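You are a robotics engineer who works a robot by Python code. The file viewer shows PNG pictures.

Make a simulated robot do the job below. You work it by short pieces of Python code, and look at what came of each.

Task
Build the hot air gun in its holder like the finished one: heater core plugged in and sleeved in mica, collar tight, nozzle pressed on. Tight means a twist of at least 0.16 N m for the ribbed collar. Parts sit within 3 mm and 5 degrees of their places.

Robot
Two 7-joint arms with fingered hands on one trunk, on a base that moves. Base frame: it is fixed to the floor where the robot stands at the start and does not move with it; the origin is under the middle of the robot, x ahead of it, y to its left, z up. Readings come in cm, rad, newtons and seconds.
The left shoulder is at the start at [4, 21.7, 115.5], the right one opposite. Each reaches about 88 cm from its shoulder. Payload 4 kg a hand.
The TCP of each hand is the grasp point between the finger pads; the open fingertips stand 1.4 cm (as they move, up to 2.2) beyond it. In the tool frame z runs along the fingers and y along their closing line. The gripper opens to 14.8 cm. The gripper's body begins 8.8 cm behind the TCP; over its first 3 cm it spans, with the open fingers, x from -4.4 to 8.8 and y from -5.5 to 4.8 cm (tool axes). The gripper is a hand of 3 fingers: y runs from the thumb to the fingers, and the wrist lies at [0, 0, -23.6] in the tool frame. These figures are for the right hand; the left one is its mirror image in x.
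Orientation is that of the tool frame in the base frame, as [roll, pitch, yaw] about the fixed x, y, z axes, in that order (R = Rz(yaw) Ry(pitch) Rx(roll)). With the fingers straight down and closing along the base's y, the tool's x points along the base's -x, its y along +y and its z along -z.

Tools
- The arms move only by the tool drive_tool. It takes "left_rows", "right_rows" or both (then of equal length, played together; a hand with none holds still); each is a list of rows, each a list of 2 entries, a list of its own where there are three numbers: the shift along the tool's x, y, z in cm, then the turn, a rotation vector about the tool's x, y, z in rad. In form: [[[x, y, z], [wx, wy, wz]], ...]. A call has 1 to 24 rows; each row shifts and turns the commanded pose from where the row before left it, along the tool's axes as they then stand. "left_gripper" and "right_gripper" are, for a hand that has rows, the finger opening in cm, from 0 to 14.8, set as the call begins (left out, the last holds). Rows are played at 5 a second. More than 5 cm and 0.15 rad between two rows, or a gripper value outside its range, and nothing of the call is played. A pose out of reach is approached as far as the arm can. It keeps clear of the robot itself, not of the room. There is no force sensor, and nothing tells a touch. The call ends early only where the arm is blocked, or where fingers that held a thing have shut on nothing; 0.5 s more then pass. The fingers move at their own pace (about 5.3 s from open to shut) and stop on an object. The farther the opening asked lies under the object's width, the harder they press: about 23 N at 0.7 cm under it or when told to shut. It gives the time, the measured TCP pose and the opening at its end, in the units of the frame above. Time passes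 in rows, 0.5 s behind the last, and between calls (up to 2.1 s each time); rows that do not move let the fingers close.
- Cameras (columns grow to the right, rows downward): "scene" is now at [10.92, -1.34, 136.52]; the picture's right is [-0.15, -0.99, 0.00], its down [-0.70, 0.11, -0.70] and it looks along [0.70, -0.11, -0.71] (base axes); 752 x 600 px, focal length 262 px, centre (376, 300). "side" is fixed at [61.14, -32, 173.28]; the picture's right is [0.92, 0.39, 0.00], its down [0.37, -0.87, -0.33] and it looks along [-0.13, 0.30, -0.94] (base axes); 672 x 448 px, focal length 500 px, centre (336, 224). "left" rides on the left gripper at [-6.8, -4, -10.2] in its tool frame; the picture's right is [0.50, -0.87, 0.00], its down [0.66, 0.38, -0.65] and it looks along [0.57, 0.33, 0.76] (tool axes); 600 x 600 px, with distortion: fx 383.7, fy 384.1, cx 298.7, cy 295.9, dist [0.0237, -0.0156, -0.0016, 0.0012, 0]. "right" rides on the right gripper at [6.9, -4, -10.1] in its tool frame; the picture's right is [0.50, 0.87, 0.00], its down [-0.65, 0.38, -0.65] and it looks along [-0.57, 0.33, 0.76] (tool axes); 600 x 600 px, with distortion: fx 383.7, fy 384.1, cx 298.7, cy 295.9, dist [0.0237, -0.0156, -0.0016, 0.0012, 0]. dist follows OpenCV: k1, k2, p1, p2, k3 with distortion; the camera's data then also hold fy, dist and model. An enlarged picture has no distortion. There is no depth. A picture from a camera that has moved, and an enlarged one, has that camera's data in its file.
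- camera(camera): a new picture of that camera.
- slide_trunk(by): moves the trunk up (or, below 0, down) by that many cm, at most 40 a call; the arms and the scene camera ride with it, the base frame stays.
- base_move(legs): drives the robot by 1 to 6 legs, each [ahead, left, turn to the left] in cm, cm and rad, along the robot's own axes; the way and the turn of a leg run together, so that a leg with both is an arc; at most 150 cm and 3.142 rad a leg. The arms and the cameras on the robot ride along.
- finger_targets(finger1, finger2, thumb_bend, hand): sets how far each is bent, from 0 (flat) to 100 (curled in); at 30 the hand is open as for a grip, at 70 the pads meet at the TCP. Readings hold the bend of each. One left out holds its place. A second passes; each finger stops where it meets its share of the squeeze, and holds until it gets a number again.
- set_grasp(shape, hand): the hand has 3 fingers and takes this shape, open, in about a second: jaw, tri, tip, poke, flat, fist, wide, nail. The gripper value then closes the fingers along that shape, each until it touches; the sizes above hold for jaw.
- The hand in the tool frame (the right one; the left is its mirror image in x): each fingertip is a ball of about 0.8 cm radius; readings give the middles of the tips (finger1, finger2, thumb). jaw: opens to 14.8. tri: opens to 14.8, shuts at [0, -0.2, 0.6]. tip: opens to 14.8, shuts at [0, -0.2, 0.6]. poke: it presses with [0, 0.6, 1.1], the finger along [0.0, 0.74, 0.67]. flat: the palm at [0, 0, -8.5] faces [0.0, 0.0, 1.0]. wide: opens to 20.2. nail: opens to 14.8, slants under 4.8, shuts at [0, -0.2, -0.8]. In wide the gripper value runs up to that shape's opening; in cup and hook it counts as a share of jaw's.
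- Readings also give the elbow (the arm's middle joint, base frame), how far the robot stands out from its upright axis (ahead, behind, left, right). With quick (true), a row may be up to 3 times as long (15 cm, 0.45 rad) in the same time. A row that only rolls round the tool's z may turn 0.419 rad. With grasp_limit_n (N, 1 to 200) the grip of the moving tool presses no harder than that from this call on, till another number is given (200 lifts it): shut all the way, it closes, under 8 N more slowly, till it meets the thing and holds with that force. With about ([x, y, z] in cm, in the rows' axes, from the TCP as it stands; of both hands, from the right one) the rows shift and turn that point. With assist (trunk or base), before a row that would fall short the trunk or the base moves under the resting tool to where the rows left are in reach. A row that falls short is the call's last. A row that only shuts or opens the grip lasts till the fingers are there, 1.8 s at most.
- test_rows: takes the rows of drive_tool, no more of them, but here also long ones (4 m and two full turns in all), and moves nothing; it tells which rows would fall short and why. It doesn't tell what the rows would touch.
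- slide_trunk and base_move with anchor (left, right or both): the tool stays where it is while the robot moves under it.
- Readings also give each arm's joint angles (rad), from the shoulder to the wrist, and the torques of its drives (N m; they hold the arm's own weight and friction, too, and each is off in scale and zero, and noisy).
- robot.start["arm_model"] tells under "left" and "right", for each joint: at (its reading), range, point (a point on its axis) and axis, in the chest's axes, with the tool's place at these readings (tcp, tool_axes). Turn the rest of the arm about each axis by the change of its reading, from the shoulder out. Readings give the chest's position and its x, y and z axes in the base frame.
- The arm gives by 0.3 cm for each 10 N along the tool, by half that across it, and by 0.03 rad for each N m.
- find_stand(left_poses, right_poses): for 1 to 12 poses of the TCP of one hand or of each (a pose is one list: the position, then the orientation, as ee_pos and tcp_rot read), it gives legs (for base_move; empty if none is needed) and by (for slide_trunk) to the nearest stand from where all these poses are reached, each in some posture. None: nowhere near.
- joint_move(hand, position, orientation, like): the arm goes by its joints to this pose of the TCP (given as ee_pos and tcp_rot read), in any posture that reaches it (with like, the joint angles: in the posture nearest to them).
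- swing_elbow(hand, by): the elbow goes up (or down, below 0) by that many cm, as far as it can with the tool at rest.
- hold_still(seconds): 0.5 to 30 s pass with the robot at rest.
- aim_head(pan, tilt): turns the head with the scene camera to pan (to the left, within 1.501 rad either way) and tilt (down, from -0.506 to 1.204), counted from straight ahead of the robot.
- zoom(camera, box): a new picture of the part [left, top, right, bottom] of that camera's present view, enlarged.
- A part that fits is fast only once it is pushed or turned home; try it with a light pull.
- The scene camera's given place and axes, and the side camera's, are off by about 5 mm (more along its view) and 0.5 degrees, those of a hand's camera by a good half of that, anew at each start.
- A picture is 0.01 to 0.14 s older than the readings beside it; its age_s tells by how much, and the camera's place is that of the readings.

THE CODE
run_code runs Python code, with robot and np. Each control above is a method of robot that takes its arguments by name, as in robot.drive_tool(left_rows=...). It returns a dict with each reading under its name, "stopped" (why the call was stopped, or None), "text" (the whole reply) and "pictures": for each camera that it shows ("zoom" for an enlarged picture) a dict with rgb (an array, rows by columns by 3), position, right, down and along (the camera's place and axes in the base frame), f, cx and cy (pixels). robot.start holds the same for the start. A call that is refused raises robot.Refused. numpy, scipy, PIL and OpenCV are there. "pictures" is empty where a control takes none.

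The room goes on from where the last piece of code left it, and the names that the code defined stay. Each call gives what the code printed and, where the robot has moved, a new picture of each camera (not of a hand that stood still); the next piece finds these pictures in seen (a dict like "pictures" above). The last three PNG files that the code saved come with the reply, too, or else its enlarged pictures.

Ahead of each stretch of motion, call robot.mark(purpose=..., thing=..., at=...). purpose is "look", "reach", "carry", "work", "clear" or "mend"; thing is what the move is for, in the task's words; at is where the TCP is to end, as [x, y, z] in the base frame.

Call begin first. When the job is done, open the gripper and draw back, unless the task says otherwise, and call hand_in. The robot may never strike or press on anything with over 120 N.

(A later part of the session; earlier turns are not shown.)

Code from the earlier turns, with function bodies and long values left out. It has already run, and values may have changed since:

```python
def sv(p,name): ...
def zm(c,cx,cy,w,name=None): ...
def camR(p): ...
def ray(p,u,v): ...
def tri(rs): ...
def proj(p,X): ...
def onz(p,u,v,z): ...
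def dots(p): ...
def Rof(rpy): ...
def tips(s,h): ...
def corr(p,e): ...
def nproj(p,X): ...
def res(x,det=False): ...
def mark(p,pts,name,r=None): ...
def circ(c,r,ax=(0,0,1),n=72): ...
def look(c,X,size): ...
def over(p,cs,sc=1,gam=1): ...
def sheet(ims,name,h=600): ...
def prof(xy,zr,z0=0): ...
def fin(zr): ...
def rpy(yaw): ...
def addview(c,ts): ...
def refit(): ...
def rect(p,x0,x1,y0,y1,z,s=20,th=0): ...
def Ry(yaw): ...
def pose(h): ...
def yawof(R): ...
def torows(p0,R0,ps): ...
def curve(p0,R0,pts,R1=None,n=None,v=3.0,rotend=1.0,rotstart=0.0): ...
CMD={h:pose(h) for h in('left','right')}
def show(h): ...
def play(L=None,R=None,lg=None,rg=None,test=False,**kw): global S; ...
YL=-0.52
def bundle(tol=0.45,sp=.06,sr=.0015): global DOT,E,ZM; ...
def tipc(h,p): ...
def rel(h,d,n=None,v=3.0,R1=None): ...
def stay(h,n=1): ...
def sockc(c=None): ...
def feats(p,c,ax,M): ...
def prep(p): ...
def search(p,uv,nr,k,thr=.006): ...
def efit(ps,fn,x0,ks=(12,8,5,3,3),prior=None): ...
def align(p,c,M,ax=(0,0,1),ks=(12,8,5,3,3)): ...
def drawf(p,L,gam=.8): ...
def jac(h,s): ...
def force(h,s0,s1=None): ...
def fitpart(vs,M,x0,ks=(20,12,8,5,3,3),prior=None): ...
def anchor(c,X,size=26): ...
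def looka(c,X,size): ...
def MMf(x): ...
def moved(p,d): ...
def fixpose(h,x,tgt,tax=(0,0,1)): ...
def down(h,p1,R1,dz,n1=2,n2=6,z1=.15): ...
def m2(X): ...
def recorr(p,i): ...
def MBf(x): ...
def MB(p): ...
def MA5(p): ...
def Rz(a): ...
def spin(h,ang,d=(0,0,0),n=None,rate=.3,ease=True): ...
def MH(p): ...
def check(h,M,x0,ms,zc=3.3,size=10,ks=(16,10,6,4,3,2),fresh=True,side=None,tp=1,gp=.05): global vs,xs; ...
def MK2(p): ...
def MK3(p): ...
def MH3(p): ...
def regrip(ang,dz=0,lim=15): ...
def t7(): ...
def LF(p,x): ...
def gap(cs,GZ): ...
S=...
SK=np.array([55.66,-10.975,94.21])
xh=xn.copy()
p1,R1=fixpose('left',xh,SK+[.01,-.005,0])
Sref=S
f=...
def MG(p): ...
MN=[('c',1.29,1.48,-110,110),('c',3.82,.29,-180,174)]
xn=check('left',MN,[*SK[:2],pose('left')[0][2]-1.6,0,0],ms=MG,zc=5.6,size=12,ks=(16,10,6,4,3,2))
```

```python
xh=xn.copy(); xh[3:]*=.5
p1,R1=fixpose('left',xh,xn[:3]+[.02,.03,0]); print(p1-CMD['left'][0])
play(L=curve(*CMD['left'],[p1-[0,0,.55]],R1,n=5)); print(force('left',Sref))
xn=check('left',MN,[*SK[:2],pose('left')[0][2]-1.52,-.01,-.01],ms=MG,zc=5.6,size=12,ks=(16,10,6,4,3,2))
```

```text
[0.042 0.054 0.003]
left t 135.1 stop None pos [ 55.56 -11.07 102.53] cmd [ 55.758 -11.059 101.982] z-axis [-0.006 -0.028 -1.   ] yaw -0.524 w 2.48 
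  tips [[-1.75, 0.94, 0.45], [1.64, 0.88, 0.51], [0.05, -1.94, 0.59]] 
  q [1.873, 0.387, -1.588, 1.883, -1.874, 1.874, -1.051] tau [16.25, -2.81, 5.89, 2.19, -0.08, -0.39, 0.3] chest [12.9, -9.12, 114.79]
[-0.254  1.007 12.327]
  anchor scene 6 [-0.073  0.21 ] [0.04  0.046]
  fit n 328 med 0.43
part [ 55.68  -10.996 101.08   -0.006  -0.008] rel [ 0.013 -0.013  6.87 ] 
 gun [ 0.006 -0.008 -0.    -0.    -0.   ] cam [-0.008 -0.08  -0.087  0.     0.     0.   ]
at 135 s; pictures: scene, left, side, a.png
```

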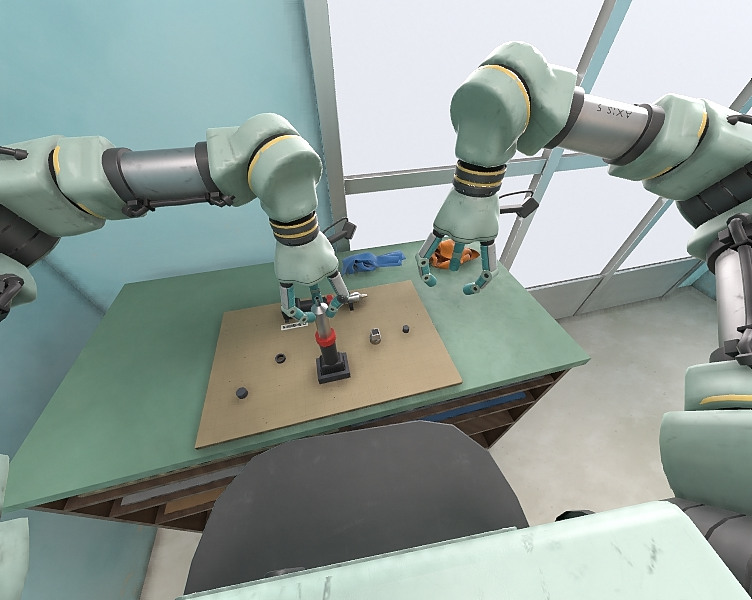

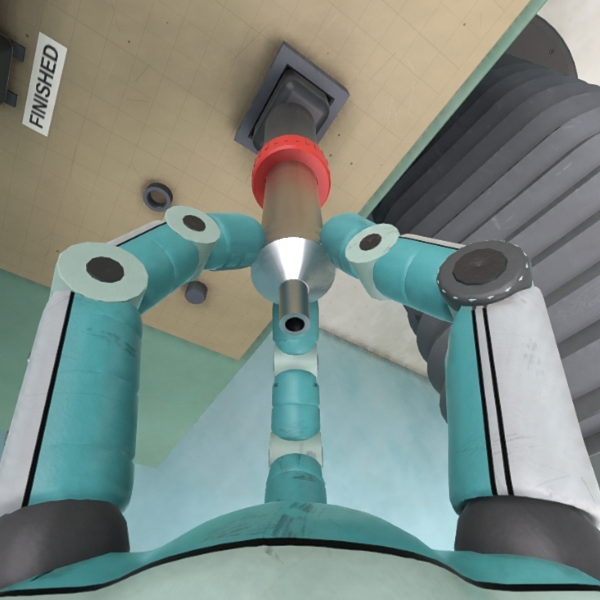

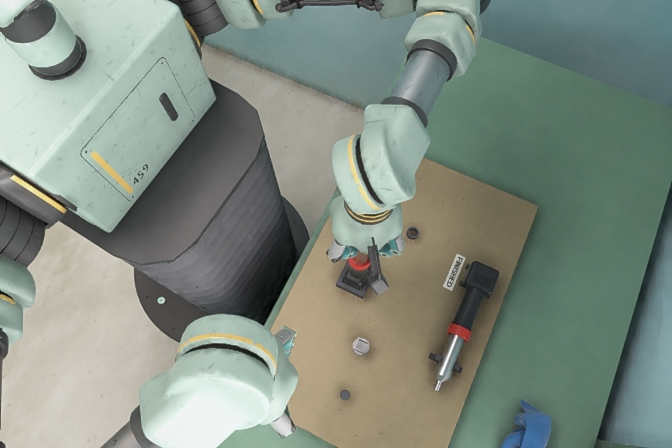

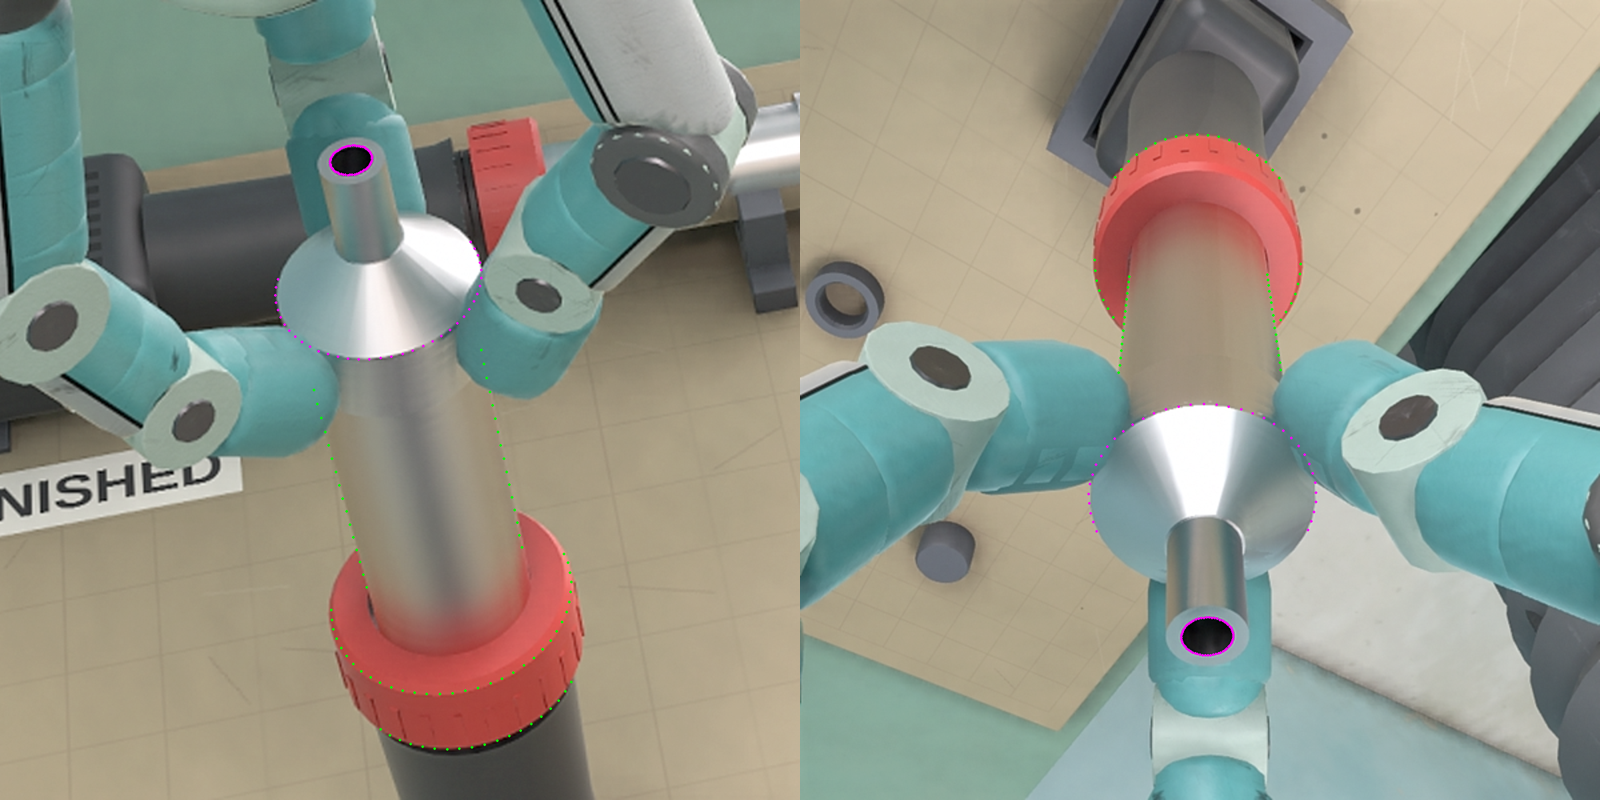

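```python
play(L=rel('left',[0,0,-.35],n=3)); print(force('left',Sref))
xn=check('left',MN,[*SK[:2],101.07,0,0],ms=MG,zc=5.6,size=12,ks=(12,8,6,4,3,2))
play(L=rel('left',[0,0,.65],n=3)); print(force('left',Sref))
play(L=stay('left',2)+rel('left',[0,0,.5],n=3),lg=0,grasp_limit_n=6); print(force('left',Sref))
vs=[looka(c,SK+[0,0,5.6],13) for c in('scene','left')]
xg=fitpart(vs[:1],MG,[*SK[:2],94.3,0,0],ks=(12,8,6,4,3,2),prior=[1e-3,1,1,1e-4,.01])
xn=fitpart(vs[:1],MN,[55.68,-10.99,101.17,0,0],ks=(12,8,6,4,3,2),prior=[1e-3,1,1,1e-4,.01])
sheet([drawf(p,[(xg[:3],[xg[3],xg[4],1],MG),(xn[:3],[xn[3],xn[4],1],MN)]) for p in vs],'b.png',800)
```

```text
left t 136.2 stop None pos [ 55.56 -11.01 102.39] cmd [ 55.758 -11.059 101.632] z-axis [-0.003 -0.031 -1.   ] yaw -0.524 w 2.5 
  tips [[-1.75, 0.94, 0.45], [1.64, 0.88, 0.51], [0.05, -1.94, 0.59]] 
  q [1.871, 0.389, -1.59, 1.885, -1.878, 1.871, -1.049] tau [14.39, -4.21, 4.46, 2.07, -0.05, -0.23, 0.21] chest [12.94, -9.22, 114.75]
[-0.216  0.584 16.706]
  anchor scene 6 [-0.171  0.212] [0.029 0.063]
  fit n 330 med 0.45
part [ 55.703 -10.991 101.054  -0.002  -0.001] rel [ 0.02  -0.015  6.845] 
 gun [ 0.023 -0.    -0.    -0.    -0.   ] cam [-0.029 -0.05  -0.207 -0.     0.     0.   ]
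left t 137.5 stop None pos [ 55.52 -10.95 102.46] cmd [ 55.758 -11.059 102.282] z-axis [-0.007 -0.029 -1.   ] yaw -0.526 w 2.42 
  tips [[-1.75, 0.94, 0.45], [1.64, 0.88, 0.51], [0.05, -1.94, 0.59]] 
  q [1.874, 0.389, -1.588, 1.885, -1.873, 1.874, -1.051] tau [19.71, -2.18, 7.71, 1.57, 0.09, -0.03, 0.27] chest [12.97, -9.19, 114.91]
[ 0.279 -1.008  4.088]
left t 139.0 stop None pos [ 55.57 -10.85 102.79] cmd [ 55.758 -11.059 102.782] z-axis [-0.007 -0.03  -1.   ] yaw -0.524 w 2.26 
  tips [[-1.73, 1.13, 0.54], [1.74, 1.06, 0.58], [0.05, -1.94, 0.59]] 
  q [1.881, 0.389, -1.588, 1.883, -1.868, 1.88, -1.056] tau [23.72, -1.54, 10.21, 0.48, 0.08, -0.08, 0.23] chest [12.98, -9.15, 114.83]
[ 0.097 -1.202 -5.378]
  anchor scene 6 [-0.211  0.18 ] [0.047 0.039]
  fit n 83 med 0.48
part [ 55.66  -10.864  94.288  -0.     -0.001] rel [-0.     0.111  0.078]
  fit n 94 med 0.05
part [ 55.68  -10.85  101.164  -0.      0.006] rel [0.02  0.125 6.954]
at 139 s; pictures: scene, left, side, a.png, b.png
```

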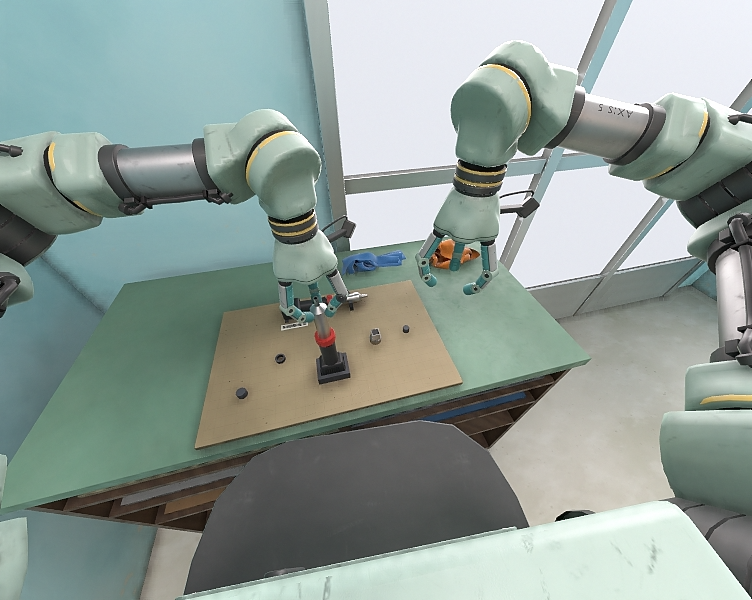

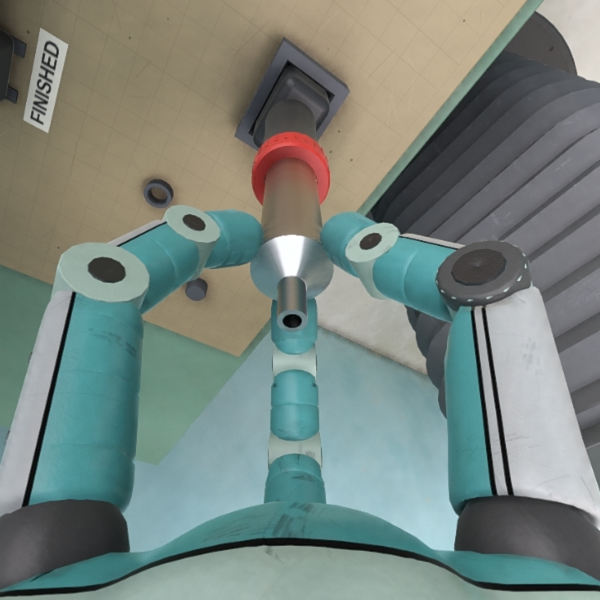

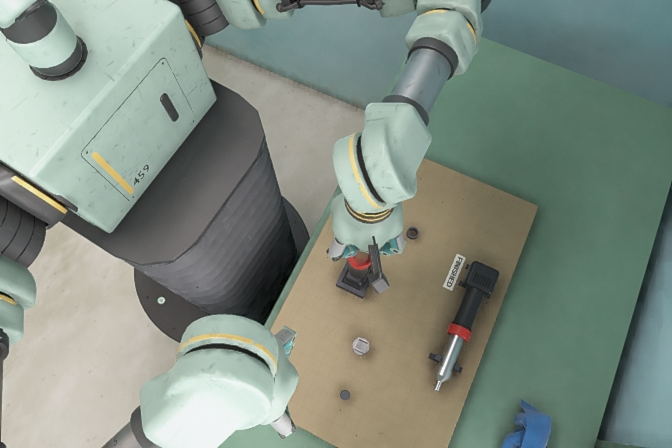

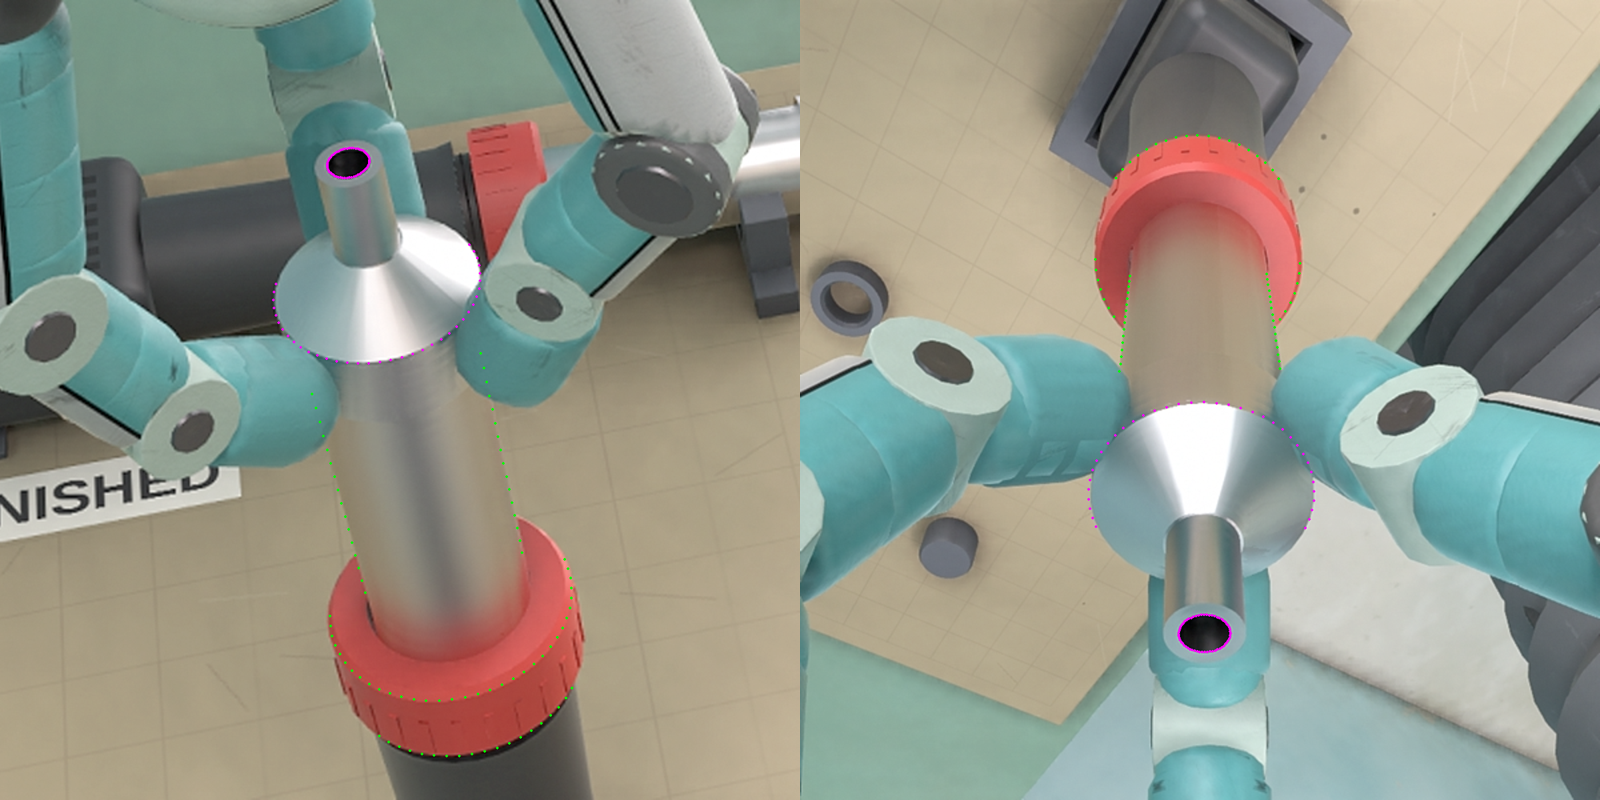

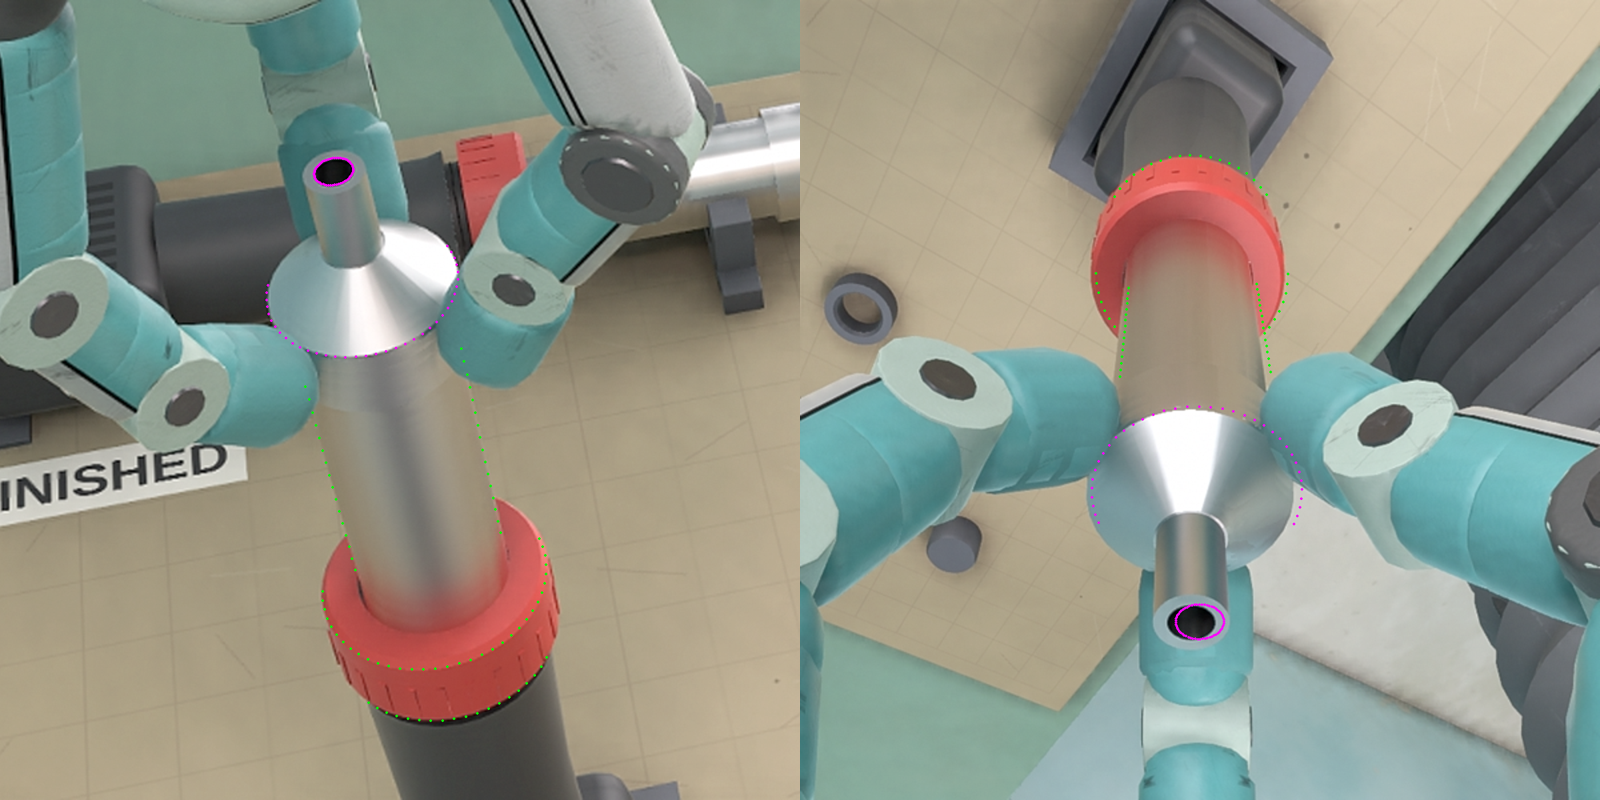

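```python
play(L=rel('left',[-.01,-.08,-.5],n=3)); print(force('left',Sref))
robot.mark(purpose='clear',thing='round nozzle',at=[55,10,110])
play(L=stay('left'),lg=4.4)
c0=CMD['left'][0]
Lp_=curve(*CMD['left'],[[*c0[:2],108],[*c0[:2],112],[55.5,-2,111],[55,10,110]],Ry(YL),n=14)
print(np.array([p[0] for p in Lp_[:7]]))
play(L=Lp_,R=stay('right'),lg=10,rg=10)
vs=[looka(c,SK+[0,0,4.5],14) for c in('scene','side')]
MG2=[('s',1.5,6,1.258),('c',-.82,1.94,-55,55),('c',.68,1.93,-100,100)]
xg=fitpart(vs,MG2,[*SK,0,0],ks=(8,6,4,3,2))
xn=fitpart(vs,MN,[55.68,-10.99,101.07,0,0],ks=(8,6,4,3,2))
sheet([drawf(p,[(xg[:3],[xg[3],xg[4],1],MG2),(xn[:3],[xn[3],xn[4],1],MN)]) for p in vs],'a.png',800)
p=zm('scene',330,340,190,'b'); r=robot.zoom(camera='side',box=[320,140,530,420]); sv(r['pictures']['zoom'],'c.png')
```

```text
left t 140.1 stop None pos [ 55.57 -11.02 102.5 ] cmd [ 55.748 -11.139 102.282] z-axis [-0.006 -0.031 -1.   ] yaw -0.524 w 2.39 
  tips [[-1.8, 1.07, 0.45], [1.73, 0.99, 0.59], [0.05, -1.94, 0.59]] 
  q [1.876, 0.386, -1.59, 1.883, -1.871, 1.874, -1.051] tau [19.41, -2.54, 7.73, 1.36, 0.04, -0.2, 0.18] chest [12.93, -9.15, 114.84]
[ 0.1   -0.108  4.649]
left t 141.3 stop None pos [ 55.48 -11.03 102.29] cmd [ 55.748 -11.139 102.282] z-axis [-0.007 -0.03  -1.   ] yaw -0.524 w 4.32 
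  tips [[-2.58, 1.48, 0.59], [2.58, 1.52, 0.58], [-0.05, -2.96, 0.65]] 
  q [1.873, 0.387, -1.592, 1.887, -1.873, 1.873, -1.047] tau [21.98, -2.06, 8.92, 0.53, 0.08, -0.11, 0.2] chest [12.95, -9.15, 114.84]
[[ 55.748 -11.139 102.675]
 [ 55.748 -11.128 103.775]
 [ 55.745 -11.021 105.46 ]
 [ 55.729 -10.479 107.542]
 [ 55.68   -8.84  109.4  ]
 [ 55.599  -6.28  110.358]
 [ 55.505  -3.436 110.691]]
left t 145.1 stop None pos [ 54.88  10.13 110.01] cmd [ 55.  10. 110.] z-axis [ 0.002 -0.007 -1.   ] yaw -0.524 w 9.96 
  tips [[-5.03, 2.87, 0.53], [5.02, 2.89, 0.64], [0.05, -5.75, 0.64]] 
  q [2.169, 0.918, -1.7, 2.04, -1.822, 2.117, -1.539] tau [16.13, -10.13, 8.46, -0.29, 0.09, -0.22, 0.22] chest [12.97, -9.08, 114.85]
right t 145.1 stop None pos [ 51.77 -33.66 107.33] cmd [ 52. -34. 107.] z-axis [-0.002  0.004 -1.   ] yaw 0.932 w 9.81 
  tips [[5.06, 2.89, 0.62], [-4.98, 2.85, 0.59], [0.0, -5.78, 0.71]] 
  q [1.932, 0.733, -1.506, 1.967, -1.955, 2.161, 1.012] tau [13.94, -1.32, 6.8, -1.64, 0.05, -0.01, 0.08] chest [12.97, -9.08, 114.85]
  anchor scene 6 [-0.192  0.168] [0.032 0.031]
  fit n 162 med 0.44
part [ 55.659 -10.983  94.191   0.001   0.002] rel [-0.001 -0.008 -0.019]
  fit n 194 med 0.07
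part [ 55.658 -10.984 101.083  -0.004  -0.001] rel [-0.002 -0.009  6.873]
at 145 s; pictures: scene, right, left, side, a.png, b.png, c.png
```

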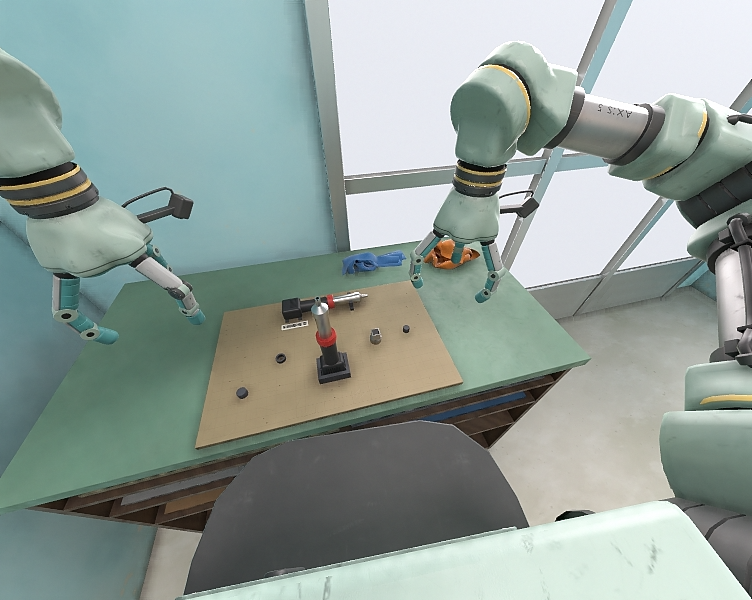

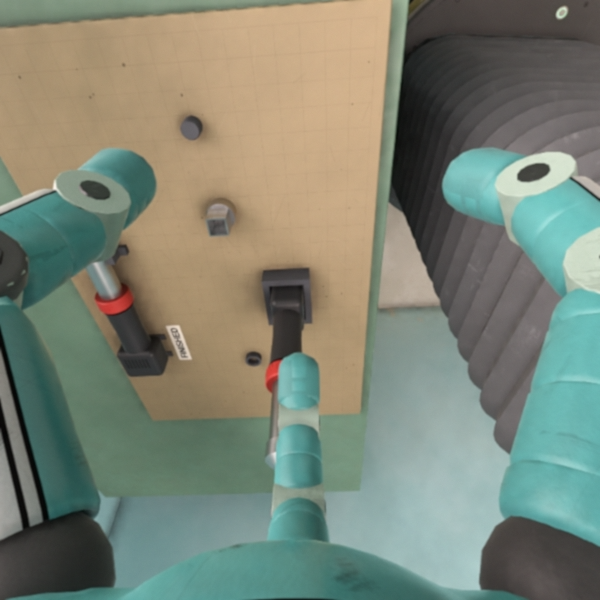

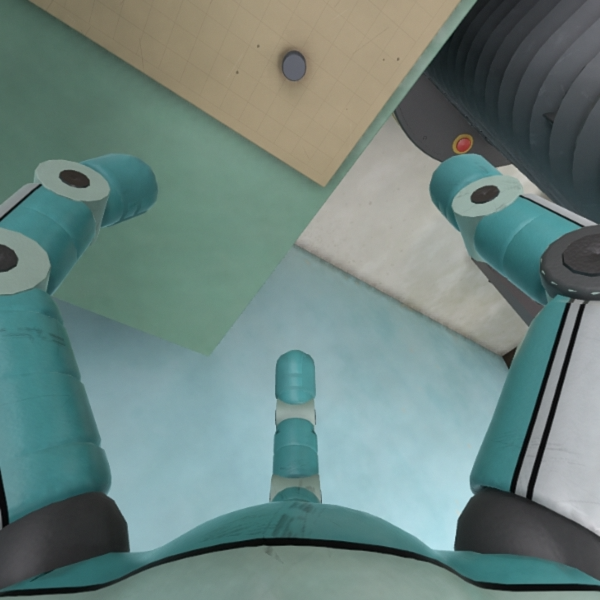

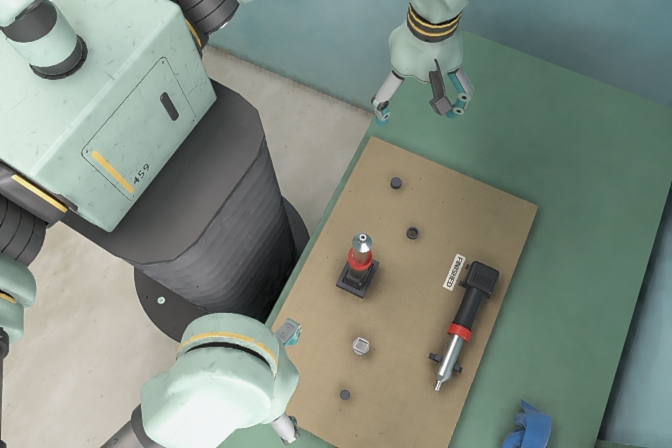

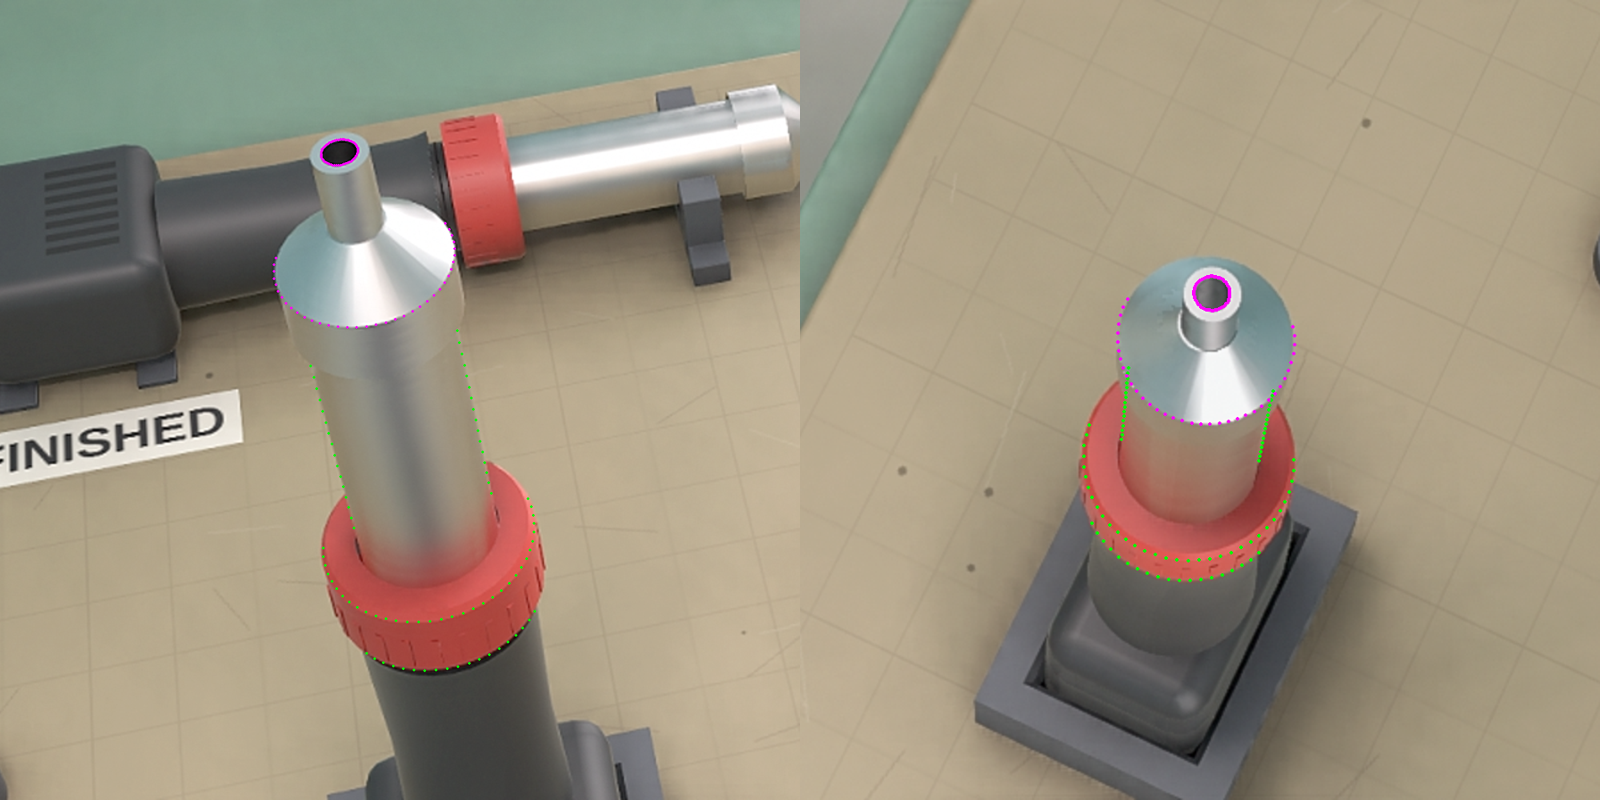

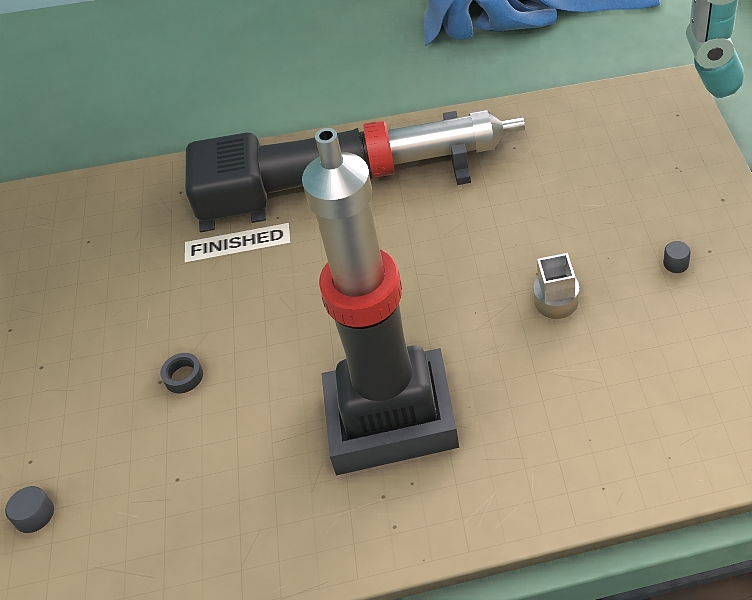

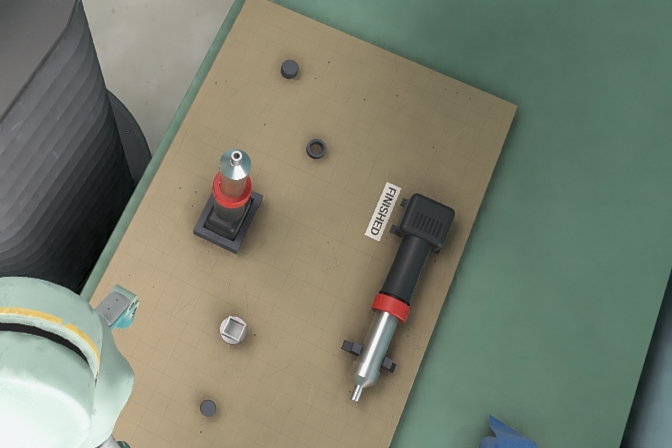

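Request:
hand_in()

```text
Handed in.
```

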